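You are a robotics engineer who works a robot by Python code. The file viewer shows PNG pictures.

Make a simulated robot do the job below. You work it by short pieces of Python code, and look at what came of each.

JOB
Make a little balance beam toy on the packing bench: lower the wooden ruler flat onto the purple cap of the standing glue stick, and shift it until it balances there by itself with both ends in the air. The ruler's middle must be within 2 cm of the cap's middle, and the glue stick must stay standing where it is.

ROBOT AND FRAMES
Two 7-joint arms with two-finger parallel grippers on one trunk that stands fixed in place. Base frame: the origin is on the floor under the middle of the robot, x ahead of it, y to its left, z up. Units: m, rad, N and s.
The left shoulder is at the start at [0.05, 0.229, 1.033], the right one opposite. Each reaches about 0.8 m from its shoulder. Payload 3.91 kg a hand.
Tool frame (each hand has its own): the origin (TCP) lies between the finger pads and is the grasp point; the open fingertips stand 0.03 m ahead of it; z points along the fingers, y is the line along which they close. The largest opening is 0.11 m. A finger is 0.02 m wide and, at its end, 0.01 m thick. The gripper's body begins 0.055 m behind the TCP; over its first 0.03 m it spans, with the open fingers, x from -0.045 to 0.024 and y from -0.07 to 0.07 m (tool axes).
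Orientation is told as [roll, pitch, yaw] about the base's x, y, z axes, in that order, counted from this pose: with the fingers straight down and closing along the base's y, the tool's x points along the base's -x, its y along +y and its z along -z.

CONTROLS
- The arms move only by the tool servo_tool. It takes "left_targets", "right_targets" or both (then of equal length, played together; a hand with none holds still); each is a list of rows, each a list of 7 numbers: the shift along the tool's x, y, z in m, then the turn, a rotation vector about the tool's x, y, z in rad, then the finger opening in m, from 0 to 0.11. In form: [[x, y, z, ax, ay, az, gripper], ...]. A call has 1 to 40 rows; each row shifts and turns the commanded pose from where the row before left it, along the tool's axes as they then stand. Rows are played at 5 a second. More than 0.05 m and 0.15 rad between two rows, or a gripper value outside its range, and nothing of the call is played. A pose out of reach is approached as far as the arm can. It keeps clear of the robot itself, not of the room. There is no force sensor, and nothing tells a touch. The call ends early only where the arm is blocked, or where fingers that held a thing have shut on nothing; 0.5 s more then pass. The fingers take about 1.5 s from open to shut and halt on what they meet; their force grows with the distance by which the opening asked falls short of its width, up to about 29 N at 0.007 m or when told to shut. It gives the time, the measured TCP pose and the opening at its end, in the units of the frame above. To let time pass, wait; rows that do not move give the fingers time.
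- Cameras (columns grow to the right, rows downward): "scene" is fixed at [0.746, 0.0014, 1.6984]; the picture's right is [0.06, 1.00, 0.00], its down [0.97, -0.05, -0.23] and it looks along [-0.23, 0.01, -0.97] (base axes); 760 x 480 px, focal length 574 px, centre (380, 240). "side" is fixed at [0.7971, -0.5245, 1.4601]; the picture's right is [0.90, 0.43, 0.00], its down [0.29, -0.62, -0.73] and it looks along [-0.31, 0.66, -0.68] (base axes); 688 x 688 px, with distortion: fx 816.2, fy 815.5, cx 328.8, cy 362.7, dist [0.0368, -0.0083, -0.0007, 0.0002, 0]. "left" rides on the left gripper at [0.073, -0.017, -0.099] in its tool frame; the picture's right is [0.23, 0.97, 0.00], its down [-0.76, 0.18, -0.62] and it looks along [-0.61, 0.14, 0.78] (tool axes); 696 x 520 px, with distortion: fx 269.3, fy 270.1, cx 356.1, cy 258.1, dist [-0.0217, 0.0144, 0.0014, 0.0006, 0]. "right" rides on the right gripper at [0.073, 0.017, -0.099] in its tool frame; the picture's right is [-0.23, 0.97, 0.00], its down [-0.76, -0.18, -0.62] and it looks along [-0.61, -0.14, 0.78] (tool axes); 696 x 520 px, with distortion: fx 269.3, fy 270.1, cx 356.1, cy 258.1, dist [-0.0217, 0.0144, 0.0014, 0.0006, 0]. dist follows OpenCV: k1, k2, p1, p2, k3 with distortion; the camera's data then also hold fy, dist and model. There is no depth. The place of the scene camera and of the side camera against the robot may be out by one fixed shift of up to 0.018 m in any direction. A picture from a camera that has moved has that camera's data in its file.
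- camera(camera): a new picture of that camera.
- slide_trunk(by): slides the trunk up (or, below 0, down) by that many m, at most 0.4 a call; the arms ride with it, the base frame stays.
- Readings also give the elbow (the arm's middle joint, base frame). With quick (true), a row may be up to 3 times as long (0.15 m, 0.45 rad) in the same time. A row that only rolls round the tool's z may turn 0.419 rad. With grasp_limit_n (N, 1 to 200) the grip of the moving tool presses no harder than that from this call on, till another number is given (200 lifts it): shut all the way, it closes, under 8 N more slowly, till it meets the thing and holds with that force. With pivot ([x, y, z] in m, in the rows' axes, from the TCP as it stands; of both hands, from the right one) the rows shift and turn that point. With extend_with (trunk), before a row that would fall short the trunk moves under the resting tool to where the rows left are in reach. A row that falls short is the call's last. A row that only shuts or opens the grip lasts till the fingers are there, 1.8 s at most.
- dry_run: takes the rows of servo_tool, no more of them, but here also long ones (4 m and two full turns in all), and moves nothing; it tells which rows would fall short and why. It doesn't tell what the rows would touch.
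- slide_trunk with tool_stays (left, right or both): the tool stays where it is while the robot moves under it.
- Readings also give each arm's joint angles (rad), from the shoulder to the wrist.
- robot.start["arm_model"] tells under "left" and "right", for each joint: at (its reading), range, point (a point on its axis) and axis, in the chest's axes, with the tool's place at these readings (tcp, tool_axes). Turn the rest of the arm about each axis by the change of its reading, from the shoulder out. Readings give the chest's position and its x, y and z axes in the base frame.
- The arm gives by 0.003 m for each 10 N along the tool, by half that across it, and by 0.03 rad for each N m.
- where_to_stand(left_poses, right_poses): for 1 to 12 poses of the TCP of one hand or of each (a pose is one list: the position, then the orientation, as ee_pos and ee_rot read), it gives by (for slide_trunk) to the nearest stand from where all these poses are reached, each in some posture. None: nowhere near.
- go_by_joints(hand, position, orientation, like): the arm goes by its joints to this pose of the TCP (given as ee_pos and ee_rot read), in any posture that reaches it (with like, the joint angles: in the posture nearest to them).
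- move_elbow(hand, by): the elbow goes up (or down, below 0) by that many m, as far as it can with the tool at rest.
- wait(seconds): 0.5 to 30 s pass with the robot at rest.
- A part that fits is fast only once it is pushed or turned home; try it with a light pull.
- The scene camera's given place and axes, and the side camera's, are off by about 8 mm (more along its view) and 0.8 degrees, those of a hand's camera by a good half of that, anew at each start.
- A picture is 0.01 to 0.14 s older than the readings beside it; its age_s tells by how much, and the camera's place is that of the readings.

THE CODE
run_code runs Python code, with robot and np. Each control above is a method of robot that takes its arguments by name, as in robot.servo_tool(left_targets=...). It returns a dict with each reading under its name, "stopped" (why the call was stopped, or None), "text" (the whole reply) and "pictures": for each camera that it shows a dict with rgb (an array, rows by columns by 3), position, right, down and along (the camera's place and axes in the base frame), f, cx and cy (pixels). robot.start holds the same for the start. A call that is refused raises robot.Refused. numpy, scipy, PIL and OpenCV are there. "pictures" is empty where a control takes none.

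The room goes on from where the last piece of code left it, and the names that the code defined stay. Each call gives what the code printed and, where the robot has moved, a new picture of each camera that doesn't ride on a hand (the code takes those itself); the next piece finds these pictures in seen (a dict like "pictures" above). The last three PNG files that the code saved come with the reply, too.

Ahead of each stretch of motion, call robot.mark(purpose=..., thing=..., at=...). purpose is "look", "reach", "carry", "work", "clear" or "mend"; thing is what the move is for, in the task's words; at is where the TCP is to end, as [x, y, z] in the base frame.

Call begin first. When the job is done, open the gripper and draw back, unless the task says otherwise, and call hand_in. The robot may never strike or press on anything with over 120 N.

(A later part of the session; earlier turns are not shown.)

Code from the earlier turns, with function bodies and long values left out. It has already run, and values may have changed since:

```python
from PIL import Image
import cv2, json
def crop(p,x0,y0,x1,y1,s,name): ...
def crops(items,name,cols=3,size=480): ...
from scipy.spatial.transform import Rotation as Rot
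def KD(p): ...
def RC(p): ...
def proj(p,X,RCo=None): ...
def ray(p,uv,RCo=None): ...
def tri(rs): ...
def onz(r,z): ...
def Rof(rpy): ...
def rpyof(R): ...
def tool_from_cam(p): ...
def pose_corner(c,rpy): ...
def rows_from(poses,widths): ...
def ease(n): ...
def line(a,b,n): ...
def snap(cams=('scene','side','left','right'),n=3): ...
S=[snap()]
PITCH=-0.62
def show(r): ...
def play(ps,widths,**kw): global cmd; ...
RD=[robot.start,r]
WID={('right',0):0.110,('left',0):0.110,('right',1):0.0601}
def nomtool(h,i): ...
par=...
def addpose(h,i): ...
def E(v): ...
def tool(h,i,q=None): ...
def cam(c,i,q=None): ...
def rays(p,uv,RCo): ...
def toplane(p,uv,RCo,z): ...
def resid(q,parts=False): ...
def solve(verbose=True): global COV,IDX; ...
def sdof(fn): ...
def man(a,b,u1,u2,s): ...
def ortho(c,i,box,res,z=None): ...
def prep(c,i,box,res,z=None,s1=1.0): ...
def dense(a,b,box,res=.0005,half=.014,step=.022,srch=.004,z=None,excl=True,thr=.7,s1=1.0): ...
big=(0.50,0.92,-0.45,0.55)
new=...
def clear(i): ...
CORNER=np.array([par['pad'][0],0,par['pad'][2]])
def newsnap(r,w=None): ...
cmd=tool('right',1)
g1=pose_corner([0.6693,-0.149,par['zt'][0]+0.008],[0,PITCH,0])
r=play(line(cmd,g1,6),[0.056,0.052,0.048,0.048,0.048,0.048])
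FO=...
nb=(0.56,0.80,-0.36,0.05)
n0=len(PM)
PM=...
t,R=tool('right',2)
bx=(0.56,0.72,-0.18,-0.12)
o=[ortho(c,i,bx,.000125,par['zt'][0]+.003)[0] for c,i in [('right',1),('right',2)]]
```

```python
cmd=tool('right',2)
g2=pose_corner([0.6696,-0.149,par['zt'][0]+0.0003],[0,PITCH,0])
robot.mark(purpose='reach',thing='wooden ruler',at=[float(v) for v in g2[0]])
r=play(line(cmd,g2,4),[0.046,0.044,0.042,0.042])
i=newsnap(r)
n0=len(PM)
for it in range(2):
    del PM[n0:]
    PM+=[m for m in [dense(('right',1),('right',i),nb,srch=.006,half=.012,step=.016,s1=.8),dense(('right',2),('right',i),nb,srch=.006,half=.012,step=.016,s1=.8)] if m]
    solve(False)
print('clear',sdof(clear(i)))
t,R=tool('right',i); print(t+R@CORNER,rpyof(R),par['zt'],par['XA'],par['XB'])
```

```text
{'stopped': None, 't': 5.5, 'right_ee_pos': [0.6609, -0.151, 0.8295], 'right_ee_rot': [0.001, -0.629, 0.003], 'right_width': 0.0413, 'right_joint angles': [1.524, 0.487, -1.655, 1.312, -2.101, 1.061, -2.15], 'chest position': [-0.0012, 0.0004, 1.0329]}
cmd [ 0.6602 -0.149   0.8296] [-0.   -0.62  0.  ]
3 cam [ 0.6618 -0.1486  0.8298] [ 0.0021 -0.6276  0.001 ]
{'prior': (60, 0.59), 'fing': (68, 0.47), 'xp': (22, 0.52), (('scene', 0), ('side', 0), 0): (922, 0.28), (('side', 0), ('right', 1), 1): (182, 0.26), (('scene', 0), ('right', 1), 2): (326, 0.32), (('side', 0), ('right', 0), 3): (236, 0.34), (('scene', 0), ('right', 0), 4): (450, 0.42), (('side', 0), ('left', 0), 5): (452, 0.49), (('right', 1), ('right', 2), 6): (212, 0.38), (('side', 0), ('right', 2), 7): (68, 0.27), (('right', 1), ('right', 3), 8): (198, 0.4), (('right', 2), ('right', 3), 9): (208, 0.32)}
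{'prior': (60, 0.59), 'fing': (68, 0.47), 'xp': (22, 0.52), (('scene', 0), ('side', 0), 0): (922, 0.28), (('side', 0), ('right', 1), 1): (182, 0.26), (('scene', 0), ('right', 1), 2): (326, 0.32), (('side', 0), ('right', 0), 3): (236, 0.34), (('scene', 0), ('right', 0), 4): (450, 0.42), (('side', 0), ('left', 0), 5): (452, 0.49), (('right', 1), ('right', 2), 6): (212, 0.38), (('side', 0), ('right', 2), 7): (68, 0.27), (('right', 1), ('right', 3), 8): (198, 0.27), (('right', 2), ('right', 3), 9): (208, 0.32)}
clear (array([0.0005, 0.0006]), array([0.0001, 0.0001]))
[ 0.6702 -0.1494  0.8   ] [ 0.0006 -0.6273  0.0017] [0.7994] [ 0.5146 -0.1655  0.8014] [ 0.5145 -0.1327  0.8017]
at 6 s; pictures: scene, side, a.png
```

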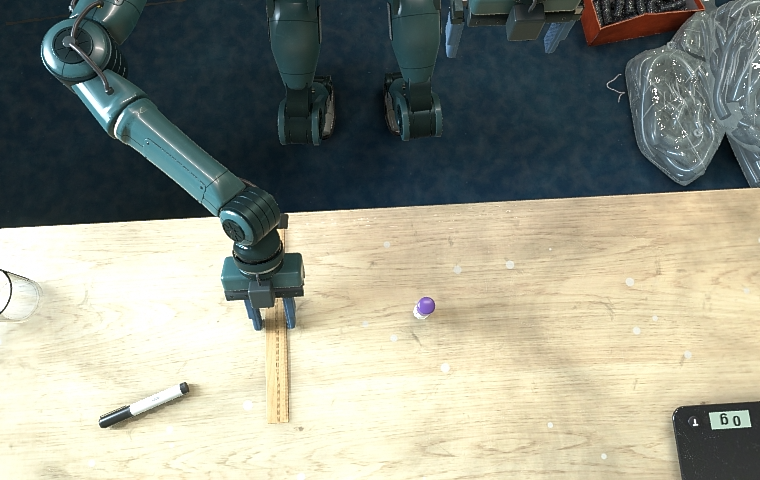

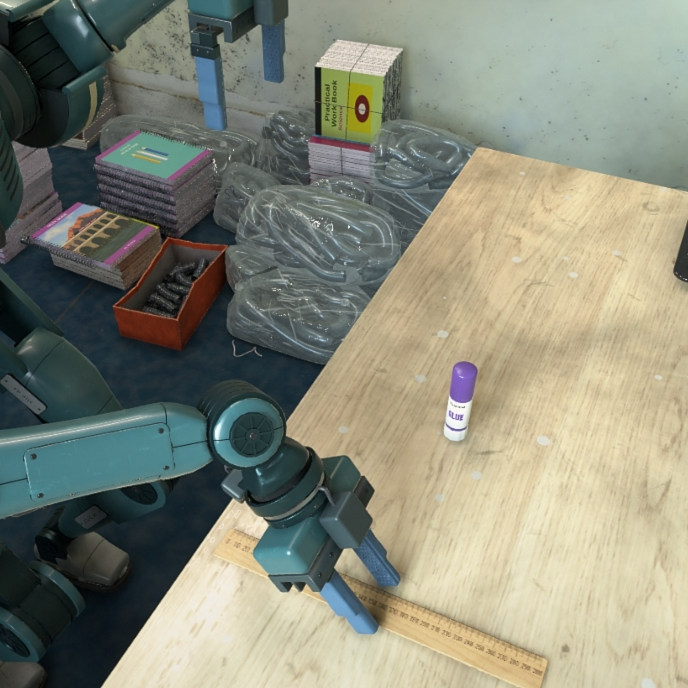

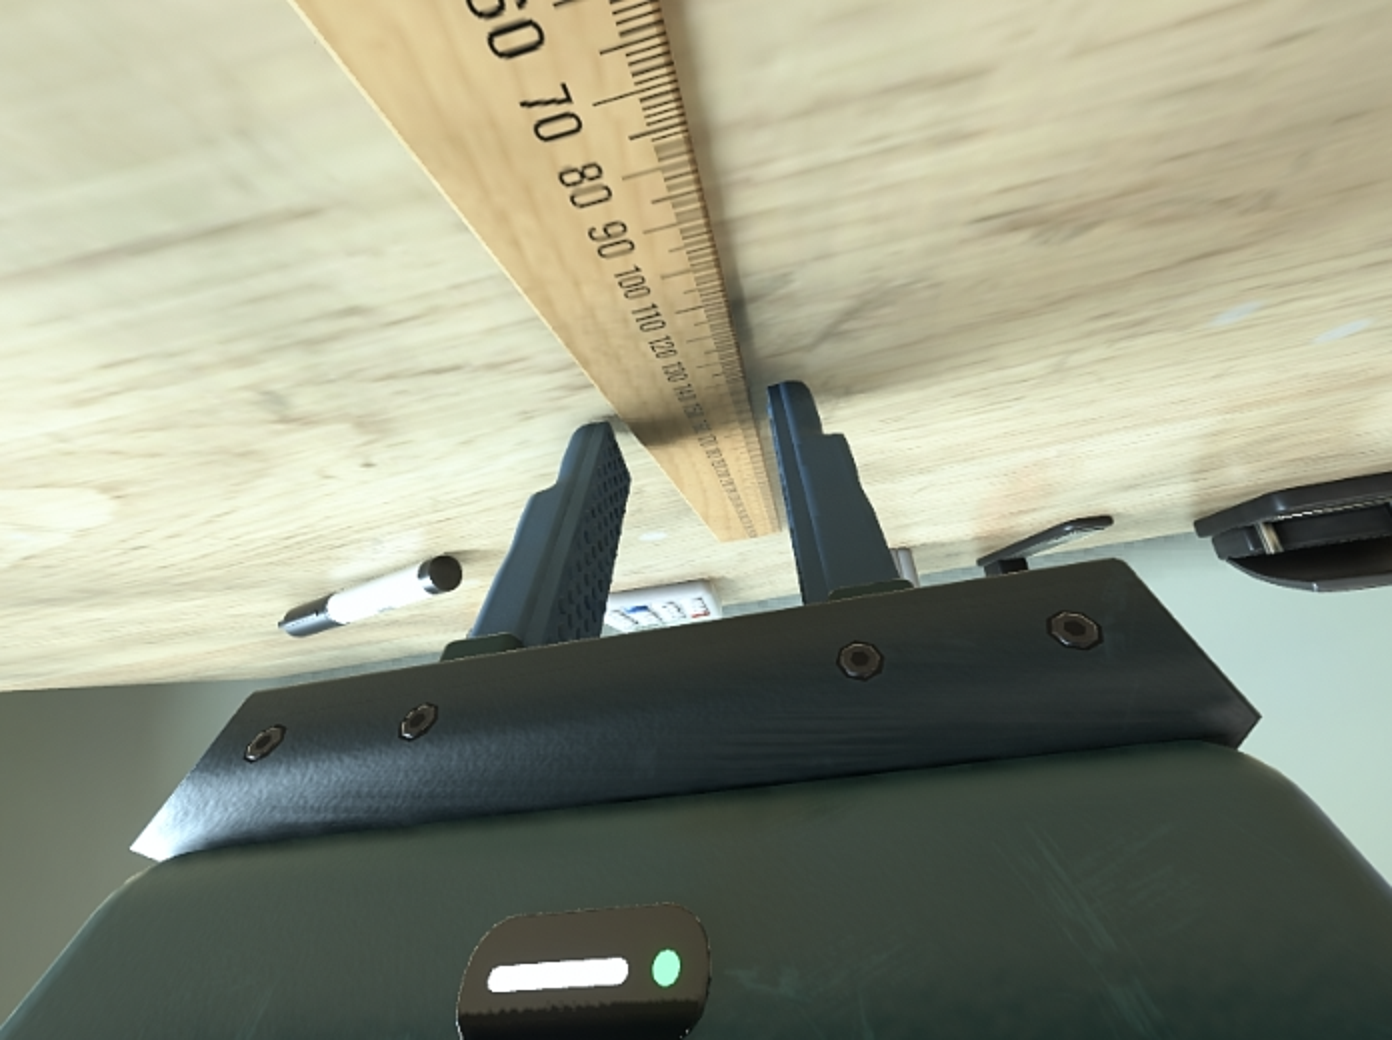

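```python
r=robot.servo_tool(right_targets=[[0,0,0,0,0,0,0.0]],grasp_limit_n=12); show(r); print(r['text'])
i=newsnap(r)
```

```text
{'stopped': None, 't': 6.5, 'right_ee_pos': [0.661, -0.1511, 0.8295], 'right_ee_rot': [-0.001, -0.624, -0.005], 'right_width': 0.0335, 'right_joint angles': [1.524, 0.483, -1.655, 1.309, -2.101, 1.066, -2.145], 'chest position': [-0.0013, 0.0004, 1.0329]}
t: 6.5
left_ee_pos: [0.3778, 0.1766, 1.1076]
left_ee_rot: [0.001, 0.0, -0.001]
left_width: 0.1101
left_joint angles: [2.208, 0.728, -1.52, 1.745, 2.15, -1.93, 1.138]
left_elbow: [0.2459, 0.419, 1.1789]
right_ee_pos: [0.661, -0.1511, 0.8295]
right_ee_rot: [-0.001, -0.624, -0.005]
right_width: 0.0335
right_joint angles: [1.524, 0.483, -1.655, 1.309, -2.101, 1.066, -2.145]
right_elbow: [0.332, -0.3546, 1.0174]
right joints allow a turn about the tool's z of: [5.585, -0.873]
trunk travel left (down, up): [-0.253, 0.25]
chest position: [-0.0013, 0.0004, 1.0329]
chest axes: [[1.0, 0.0, 0.0002], [0.0, 1.0, -0.0001], [-0.0002, 0.0001, 1.0]]
4 cam [ 0.661  -0.1499  0.8303] [-0.0008 -0.6277 -0.0045]
at 7 s; pictures: scene, side, a.png
```

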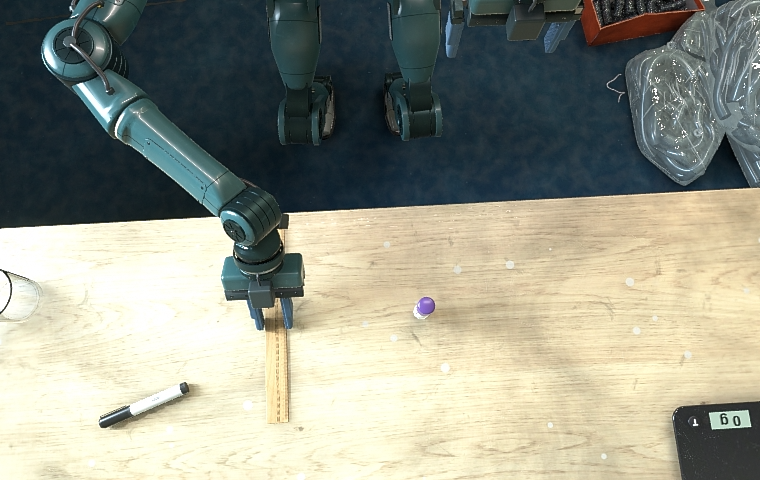

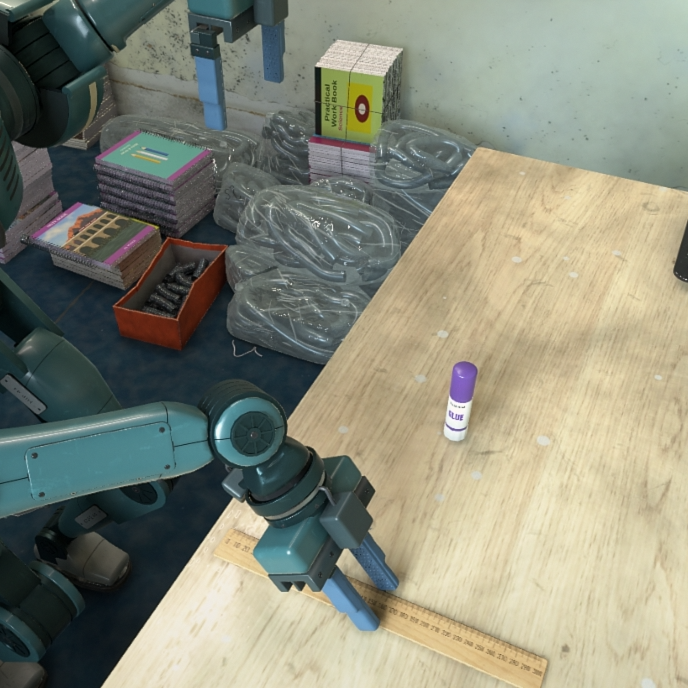

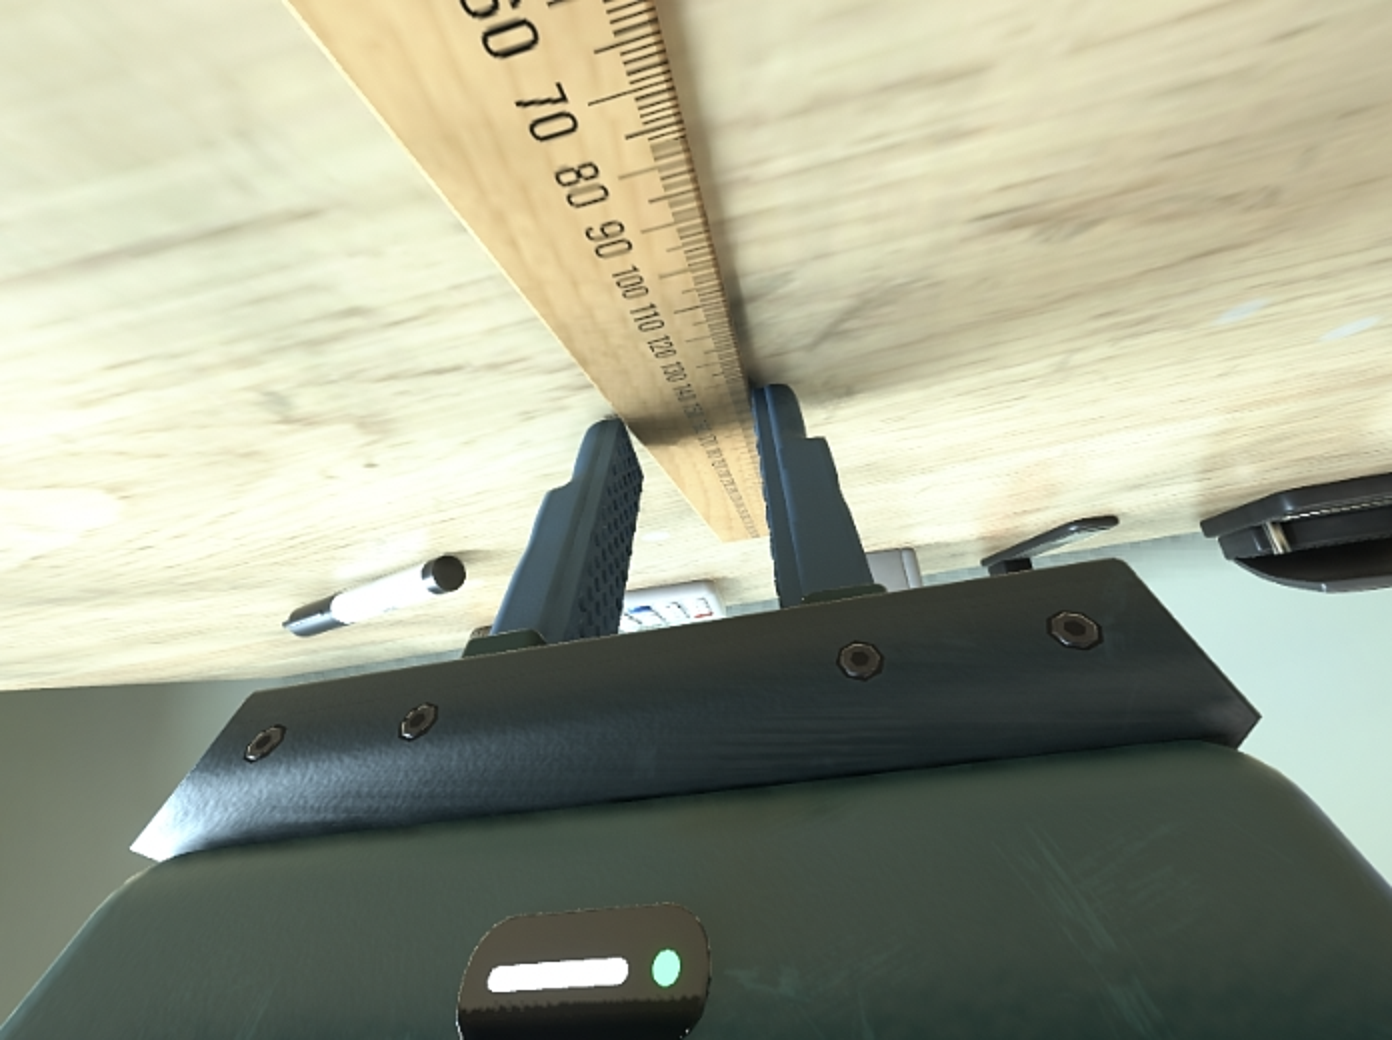

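```python
PM+=[m for m in [dense(('right',3),('right',4),nb,srch=.006,half=.012,step=.016,s1=.8)] if m]; solve(False)
t,R=tool('right',4); print(t+R@CORNER,rpyof(R))
up=(cmd[0]+[0,0,0.03],cmd[1])
robot.mark(purpose='carry',thing='wooden ruler',at=[float(v) for v in up[0]])
r=play(line(cmd,up,5),[0.0]*5)
i=newsnap(r)
```

```text
{'prior': (66, 0.59), 'fing': (68, 0.47), 'xp': (22, 0.52), (('scene', 0), ('side', 0), 0): (922, 0.28), (('side', 0), ('right', 1), 1): (182, 0.26), (('scene', 0), ('right', 1), 2): (326, 0.32), (('side', 0), ('right', 0), 3): (236, 0.34), (('scene', 0), ('right', 0), 4): (450, 0.42), (('side', 0), ('left', 0), 5): (452, 0.49), (('right', 1), ('right', 2), 6): (212, 0.38), (('side', 0), ('right', 2), 7): (68, 0.27), (('right', 1), ('right', 3), 8): (198, 0.27), (('right', 2), ('right', 3), 9): (208, 0.32), (('right', 3), ('right', 4), 10): (212, 0.37)}
[ 0.6702 -0.1497  0.8001] [-0.0007 -0.6258 -0.0045]
{'stopped': None, 't': 7.9, 'right_ee_pos': [0.6601, -0.1492, 0.8603], 'right_ee_rot': [-0.001, -0.622, -0.005], 'right_width': 0.0335, 'right_joint angles': [1.571, 0.487, -1.634, 1.319, -2.059, 1.115, -2.169], 'chest position': [-0.0011, 0.0004, 1.0328]}
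cmd [ 0.6602 -0.149   0.8596] [-0.   -0.62  0.  ]
5 cam [ 0.6599 -0.1486  0.8572] [-0.0008 -0.6232 -0.0066]
at 8 s; pictures: scene, side, a.png
```

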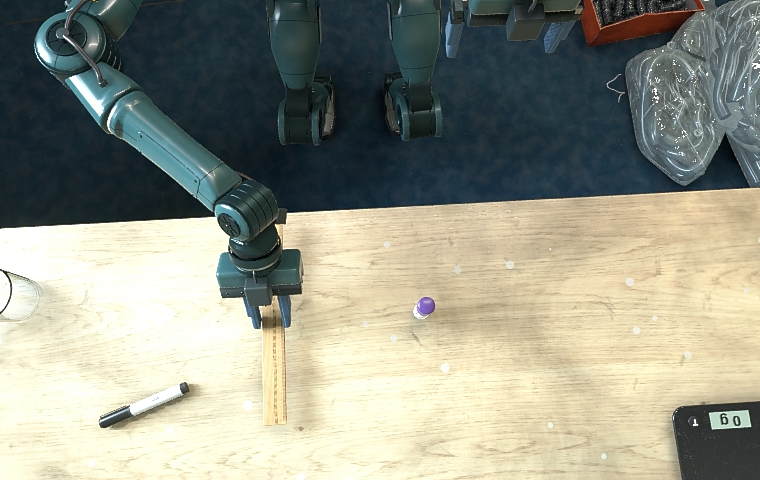

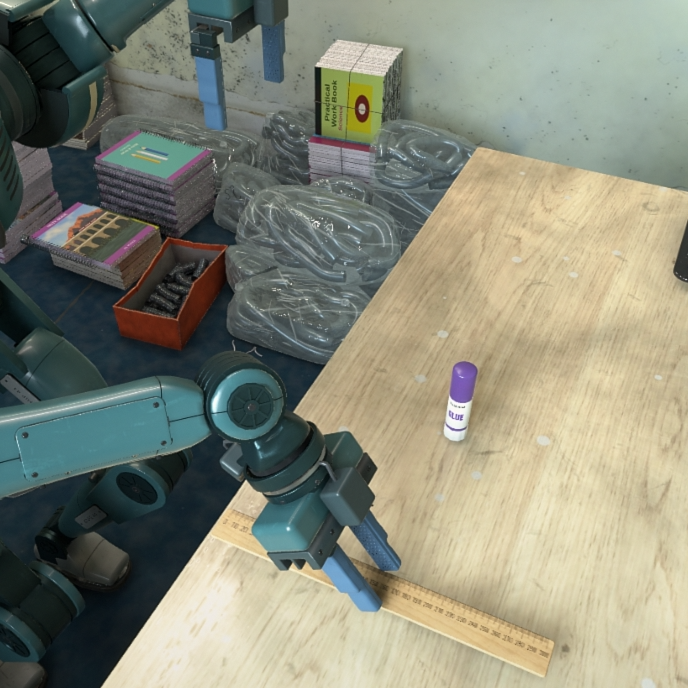

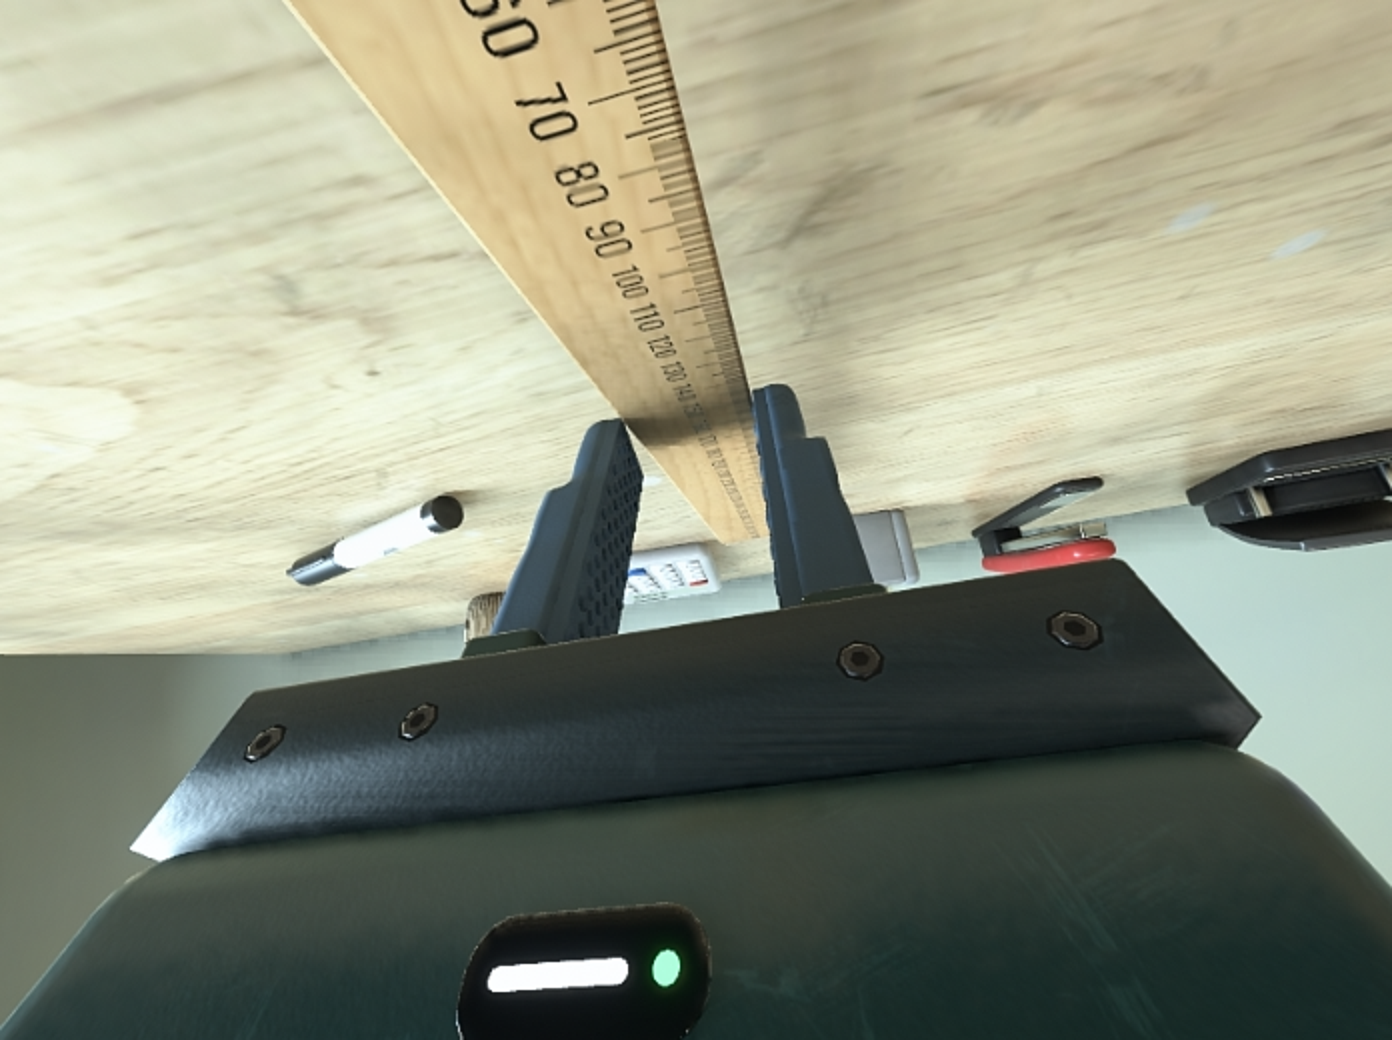

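```python
PL=-0.625; YAW=0.45
c0=cmd[0]+cmd[1]@CORNER; c3=par['Xcap']+[0,0,0.016]
c1=c0+[0,0.0,0.10]; c2=c3+[-0.005,-0.05,0.05]
ps=[cmd]
for s in ease(18)[1:]:
    c=(1-s)**3*c0+3*(1-s)**2*s*c1+3*(1-s)*s*s*c2+s**3*c3
    u=(c[1]-c0[1])/(c3[1]-c0[1])
    ps.append(pose_corner(c,[0,PITCH+(PL-PITCH)*s,YAW*u]))
print(np.array([p[0]+p[1]@CORNER for p in ps]))
d=robot.dry_run(right_targets=rows_from(ps,[0.0]*40)); print(d['text'])
if 'every row is in reach' in d['text']:
    robot.mark(purpose='carry',thing='wooden ruler',at=[float(v) for v in ps[-1][0]])
    r=play(ps,[0.0]*40)
    i=newsnap(r)
    crops([(S[i]['side'],462,370,60),(S[i]['left'],262,290,50),(S[i]['scene'],425,305,50),(S[i]['right'],350,170,100)],'b.png',cols=2,size=600)
```

```text
[[ 0.6696 -0.149   0.8298]
 [ 0.6696 -0.149   0.8325]
 [ 0.6696 -0.1484  0.8398]
 [ 0.6695 -0.1462  0.8509]
 [ 0.6694 -0.1411  0.8643]
 [ 0.6692 -0.132   0.8789]
 [ 0.6689 -0.1183  0.8934]
 [ 0.6686 -0.1001  0.9067]
 [ 0.6683 -0.0781  0.9179]
 [ 0.668  -0.0534  0.9264]
 [ 0.6678 -0.0277  0.9317]
 [ 0.6678 -0.0027  0.934 ]
 [ 0.6679  0.0202  0.9333]
 [ 0.6682  0.0397  0.9302]
 [ 0.6687  0.0552  0.9255]
 [ 0.6692  0.0666  0.9202]
 [ 0.6696  0.0741  0.9153]
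 [ 0.67    0.0783  0.9118]
 [ 0.6701  0.0797  0.9104]]
every row is in reach
{'stopped': None, 't': 11.9, 'right_ee_pos': [0.6628, 0.0749, 0.9407], 'right_ee_rot': [0.003, -0.633, 0.452], 'right_width': 0.0335, 'right_joint angles': [1.662, -0.051, -1.511, 0.833, -1.822, 1.103, -2.653], 'chest position': [-0.001, 0.0004, 1.0328]}
cmd [0.6616 0.0756 0.9402] [ 0.    -0.625  0.45 ]
6 cam [0.6626 0.0766 0.9404] [ 0.     -0.6334  0.4522]
at 12 s; pictures: scene, side, a.png, b.png
```

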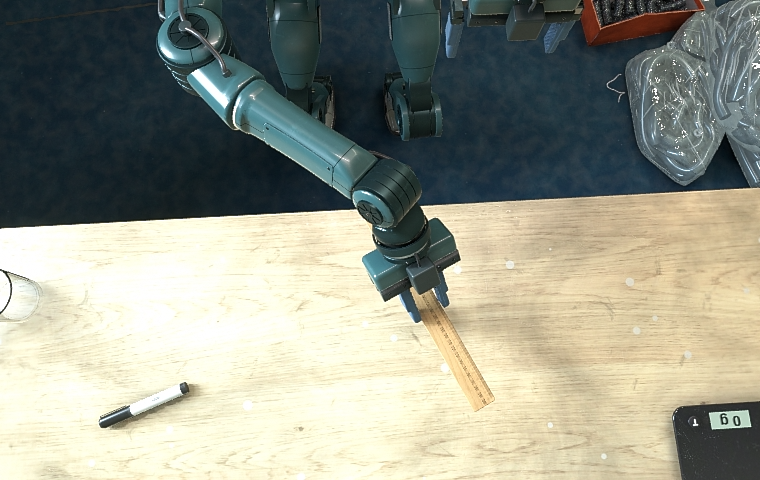

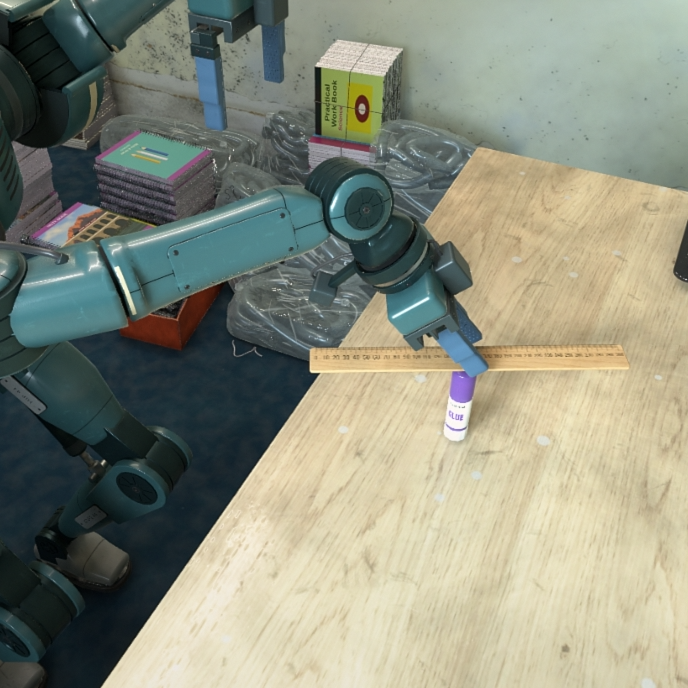

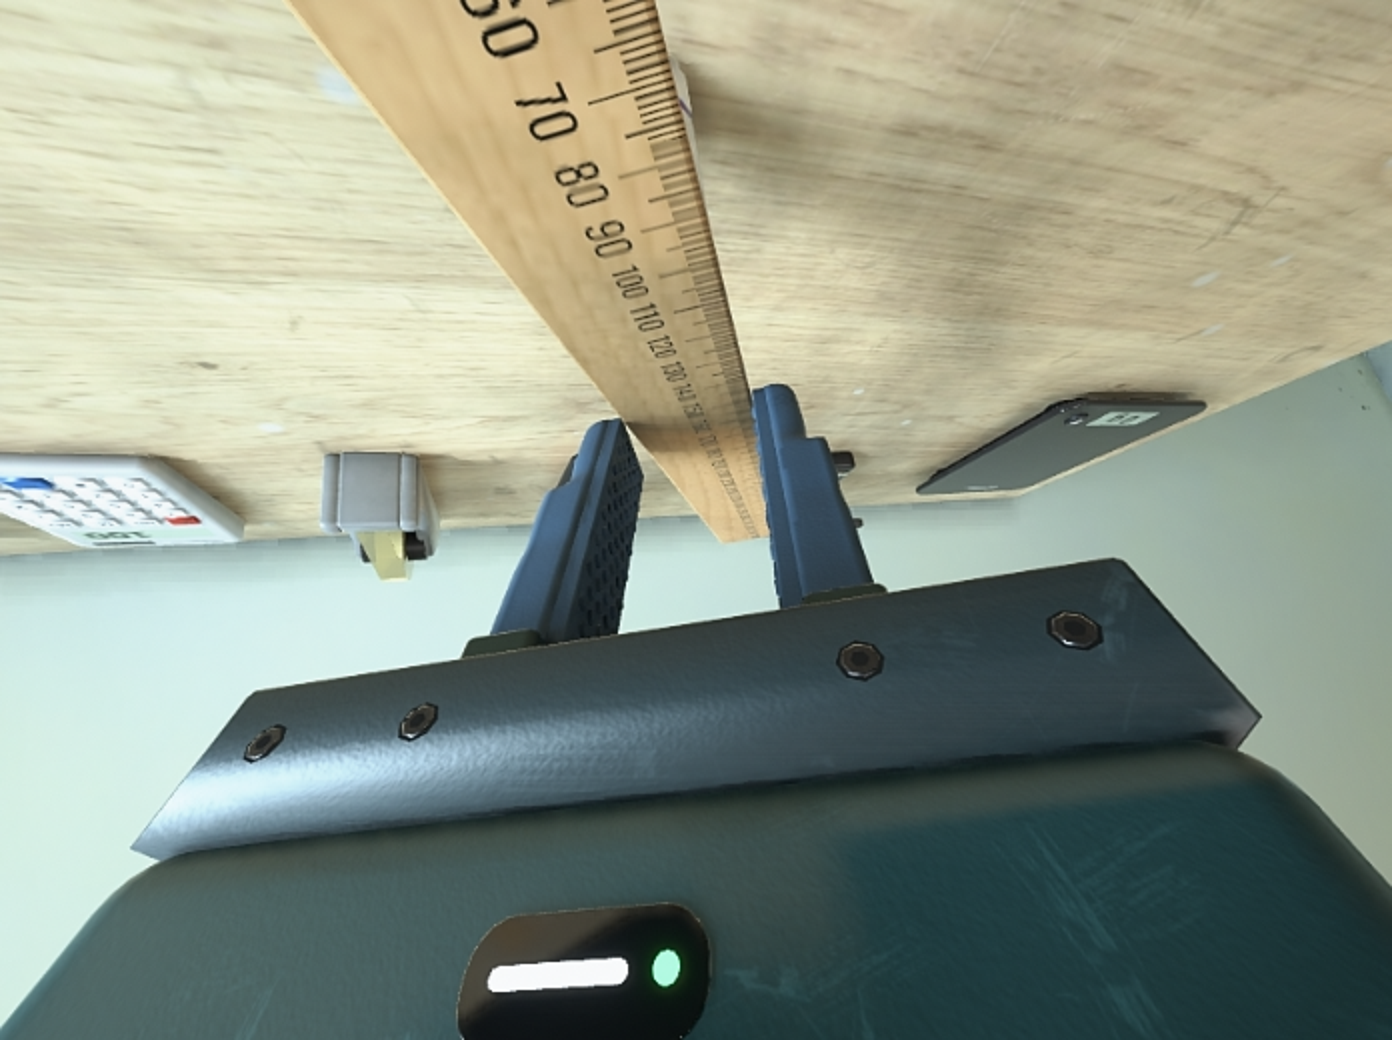

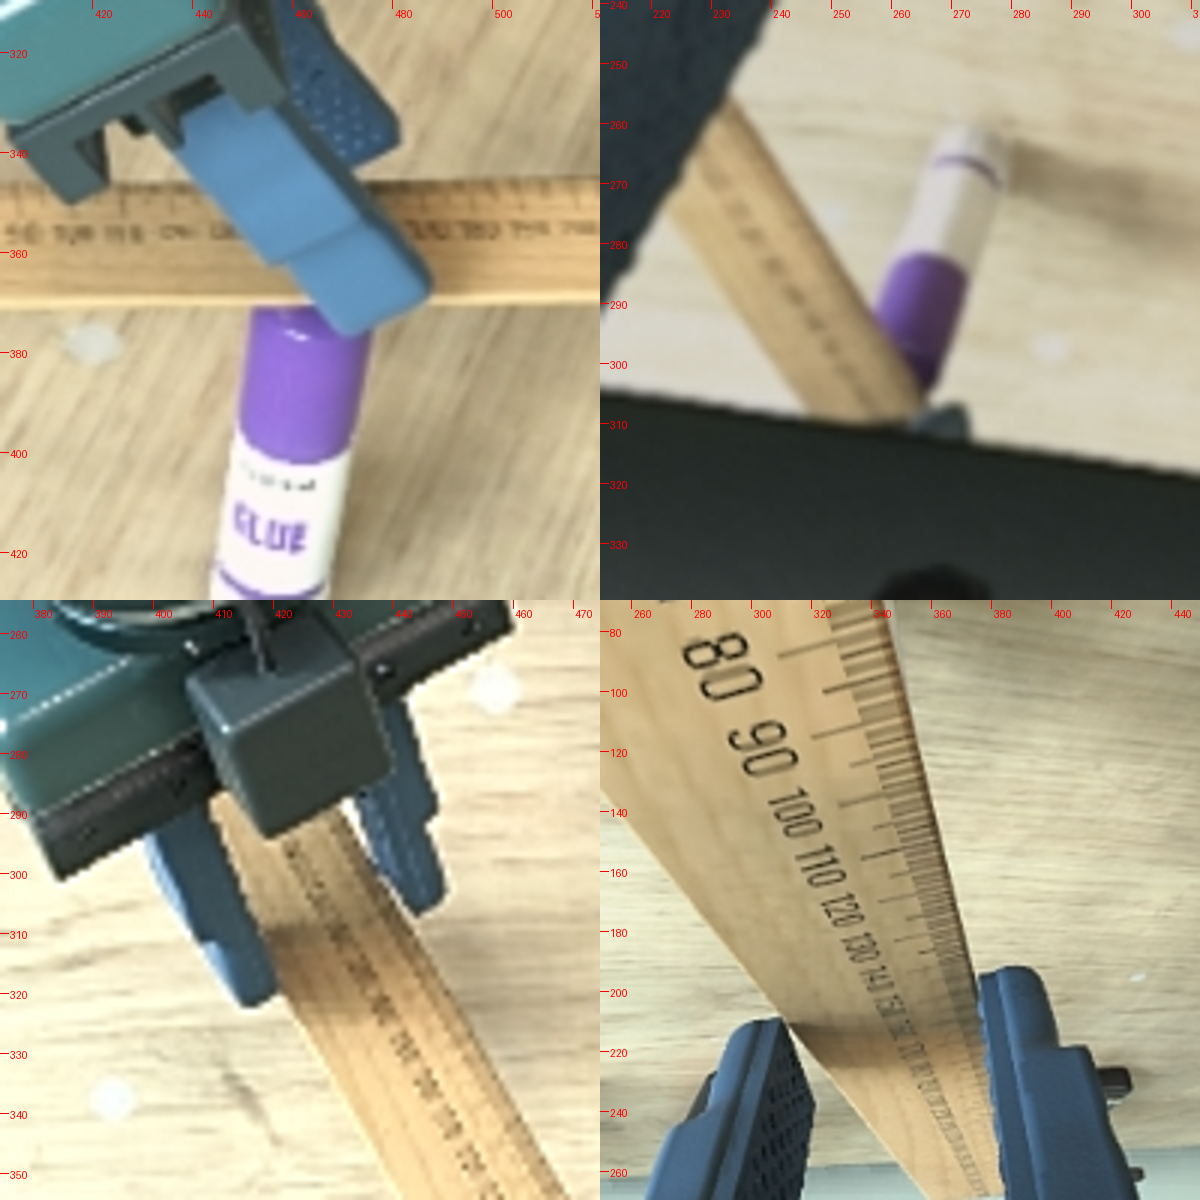

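```python
fb=(0.68,0.98,-0.12,0.45)
def dense_masked(a,b,box,**k):
    m=dense(a,b,box,**k)
    if m is None: return None
    u=m[3]; poly=np.array([(110,-5),(360,-5),(420,300),(340,300)],np.float32)
    ok=np.array([cv2.pointPolygonTest(poly,(float(x),float(y)),False)<0 for x,y in u])
    return (a,b,m[2][ok],m[3][ok],m[4][ok])
n0=len(PM)
for it in range(2):
    del PM[n0:]
    PM+=[m for m in [dense_masked(('side',0),('right',6),fb,srch=.005),dense_masked(('scene',0),('right',6),fb,srch=.005)] if m]
    solve(False)
# ruler frame in the tool (from the grasp)
t4,R4=tool('right',4)
rc=t4+R4@CORNER; rc[2]=par['zt'][0]
RT=(R4.T@(rc-t4),R4.T@E([0,0,-0.0045]))
def ruler(i,q=None):
    t,R=tool('right',i,q); return t+R@RT[0],R@RT[1]
print('ruler bottom middle - cap',sdof(lambda q:ruler(6,q)[0]-q['Xcap']),Rot.from_matrix(ruler(6)[1]).as_euler('xyz'),par['Xcap'],par['zt'])
def overlay(items,name,size=480,cols=3):
    from PIL import ImageDraw
    W=Image.new('RGB',(cols*size,-(-len(items)//cols)*size))
    for n,(c,i,cx,cy,h) in enumerate(items):
        x0,y0=cx-h,cy-h; s=size/(2*h)
        im=Image.fromarray(S[i][c]['rgb']).crop((x0,y0,x0+2*h,y0+2*h)).resize((size,size),Image.BICUBIC); d=ImageDraw.Draw(im)
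        def pl(X,col):
            uv=(proj(S[i][c],X,cam(c,i))-[x0-.5,y0-.5])*s; d.line([tuple(u) for u in uv],fill=col)
        if i>=4:
            p,R=ruler(i)
            for z in (0,.003): pl(np.array([p+R@[a*.155,b*.0165,z] for a,b in [(1,1),(1,-1),(0,-1),(-1,-1),(-1,1),(0,1),(1,1)]]),(255,0,0))
        a=np.linspace(0,2*np.pi,40)
        for z,rr in ((par['Xcap'][2],CR),(par['zt'][0],CR)): pl(np.c_[par['Xcap'][0]+rr*np.cos(a),par['Xcap'][1]+rr*np.sin(a),np.full(40,z)],(0,255,0))
        W.paste(im,((n%cols)*size,(n//cols)*size))
    W.save(name)
CR=0.0125
overlay([('side',6,318,360,20),('side',6,620,357,20),('scene',6,482,398,20),('side',0,464,372,20),('side',0,456,428,20),('scene',0,424,308,15),('left',0,266,284,26),('left',6,250,288,30),('right',6,330,50,50)],'a.png')
```

```text
{'prior': (78, 0.6), 'fing': (68, 0.47), 'xp': (22, 0.52), (('scene', 0), ('side', 0), 0): (922, 0.28), (('side', 0), ('right', 1), 1): (182, 0.26), (('scene', 0), ('right', 1), 2): (326, 0.33), (('side', 0), ('right', 0), 3): (236, 0.34), (('scene', 0), ('right', 0), 4): (450, 0.42), (('side', 0), ('left', 0), 5): (452, 0.48), (('right', 1), ('right', 2), 6): (212, 0.38), (('side', 0), ('right', 2), 7): (68, 0.27), (('right', 1), ('right', 3), 8): (198, 0.27), (('right', 2), ('right', 3), 9): (208, 0.32), (('right', 3), ('right', 4), 10): (212, 0.37), (('side', 0), ('right', 6), 11): (272, 0.33), (('scene', 0), ('right', 6), 12): (300, 0.38)}
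{'prior': (78, 0.6), 'fing': (68, 0.47), 'xp': (22, 0.52), (('scene', 0), ('side', 0), 0): (922, 0.28), (('side', 0), ('right', 1), 1): (182, 0.26), (('scene', 0), ('right', 1), 2): (326, 0.33), (('side', 0), ('right', 0), 3): (236, 0.34), (('scene', 0), ('right', 0), 4): (450, 0.42), (('side', 0), ('left', 0), 5): (452, 0.48), (('right', 1), ('right', 2), 6): (212, 0.38), (('side', 0), ('right', 2), 7): (68, 0.27), (('right', 1), ('right', 3), 8): (198, 0.27), (('right', 2), ('right', 3), 9): (208, 0.32), (('right', 3), ('right', 4), 10): (212, 0.37), (('side', 0), ('right', 6), 11): (274, 0.32), (('scene', 0), ('right', 6), 12): (300, 0.37)}
ruler bottom middle - cap (array([ 0.0008, -0.001 ,  0.0151]), array([0.0004, 0.0005, 0.0007])) [ 0.0012 -0.0076  0.4487] [0.6702 0.0799 0.8946] [0.7996]
at 12 s; pictures: a.png
```

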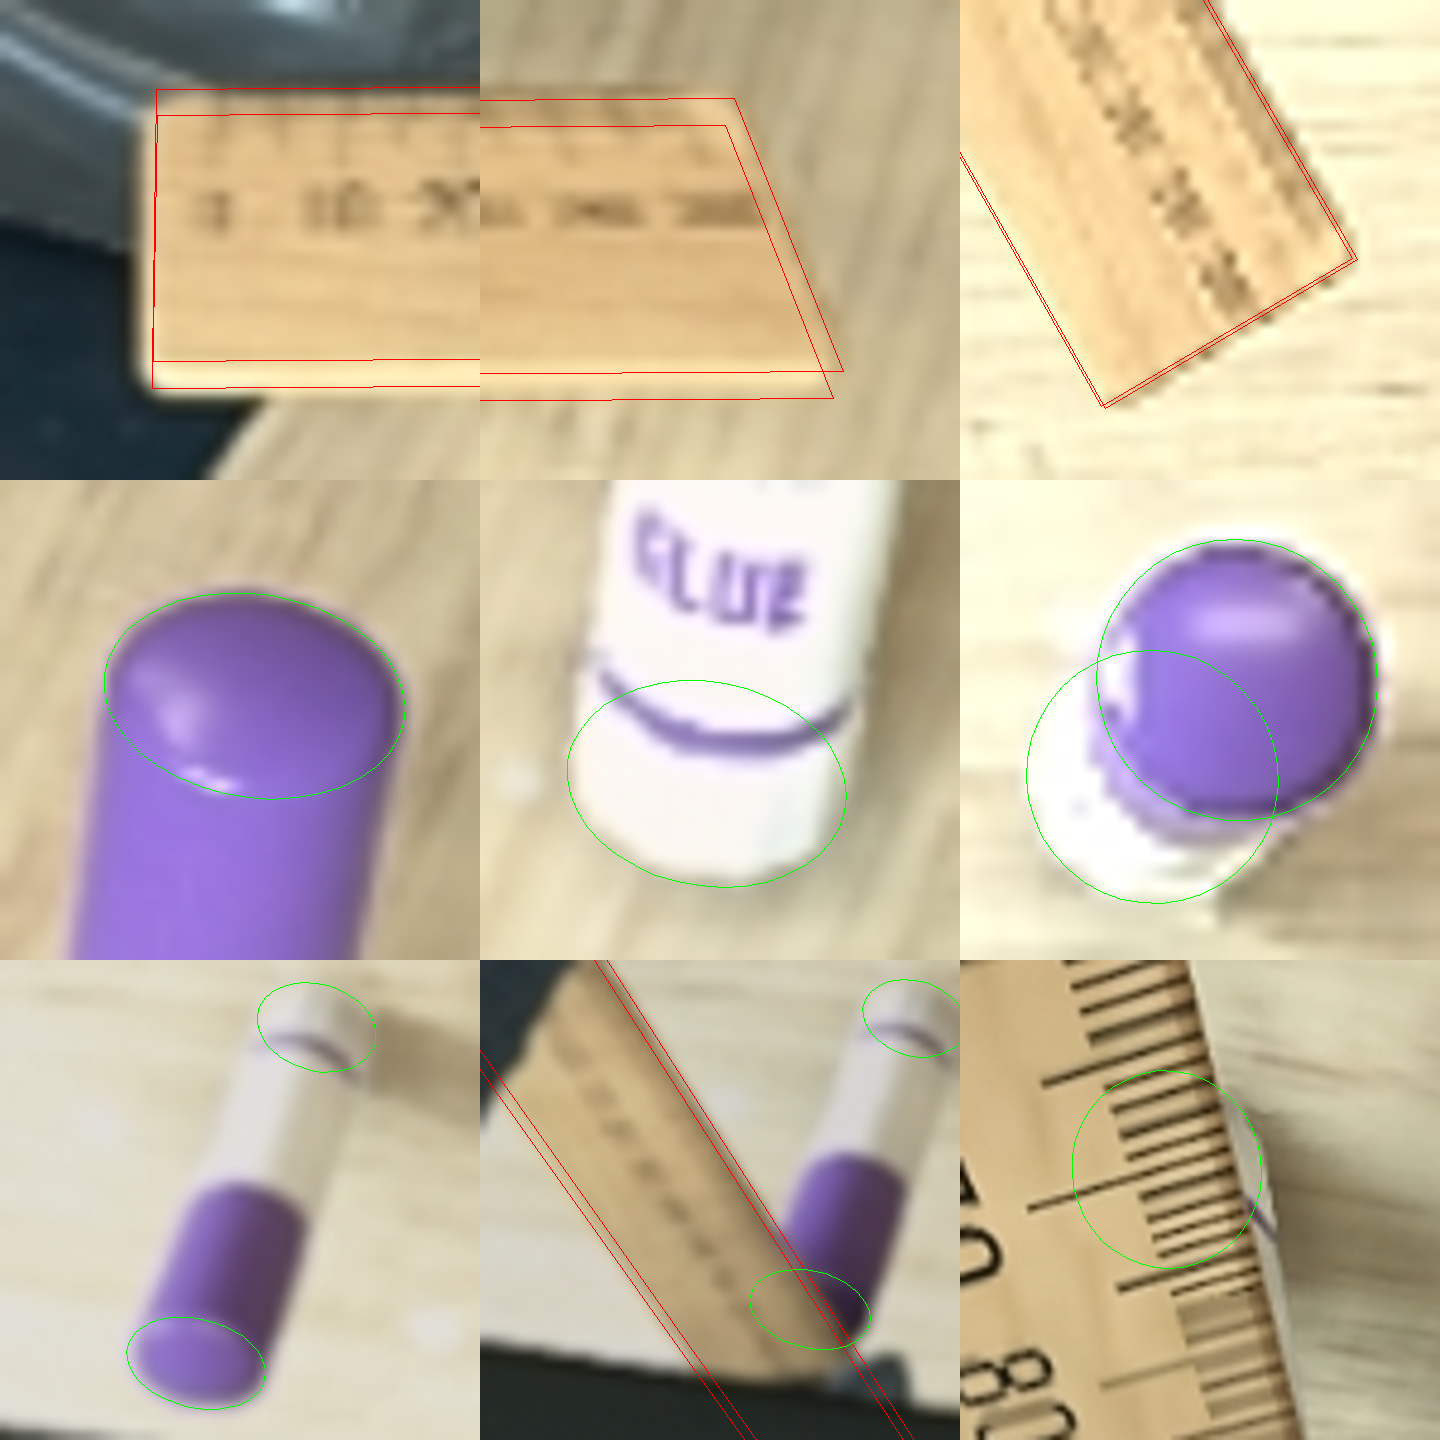

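```python
c=cmd[0]+cmd[1]@CORNER
tgt=pose_corner(c+[-0.0004,0.0011,-0.0142],[0,PL+0.004,YAW])
robot.mark(purpose='carry',thing='wooden ruler',at=[float(v) for v in tgt[0]])
r=play(line(cmd,tgt,7),[0.0]*7)
i=newsnap(r)
def locate(i):
    n0=len(PM)
    for it in range(2):
        del PM[n0:]
        PM.extend([m for m in [dense_masked(('side',0),('right',i),fb,srch=.005),dense_masked(('scene',0),('right',i),fb,srch=.005)] if m])
        import io,contextlib
        with contextlib.redirect_stdout(io.StringIO()): solve(False)
    print('ruler bottom middle - cap',sdof(lambda q:ruler(i,q)[0]-q['Xcap']),Rot.from_matrix(ruler(i)[1]).as_euler('xyz'))
locate(i)
overlay([('side',i,318,368,20),('side',i,617,366,20),('scene',i,482,398,20),('side',i,460,400,50),('left',i,258,284,30),('right',i,330,70,60)],'b.png')
```

```text
{'stopped': None, 't': 13.4, 'right_ee_pos': [0.6619, 0.0741, 0.9276], 'right_ee_rot': [0.003, -0.633, 0.451], 'right_width': 0.0335, 'right_joint angles': [1.641, -0.047, -1.524, 0.843, -1.836, 1.082, -2.639], 'chest position': [-0.0012, 0.0004, 1.0329]}
cmd [0.6613 0.0767 0.926 ] [-0.    -0.621  0.45 ]
7 cam [0.661  0.0765 0.9266] [ 0.0044 -0.6353  0.4479]
ruler bottom middle - cap (array([ 0.0006, -0.0003,  0.0019]), array([0.0004, 0.0005, 0.0007])) [ 0.0017 -0.0076  0.4521]
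at 13 s; pictures: scene, side, a.png, b.png
```

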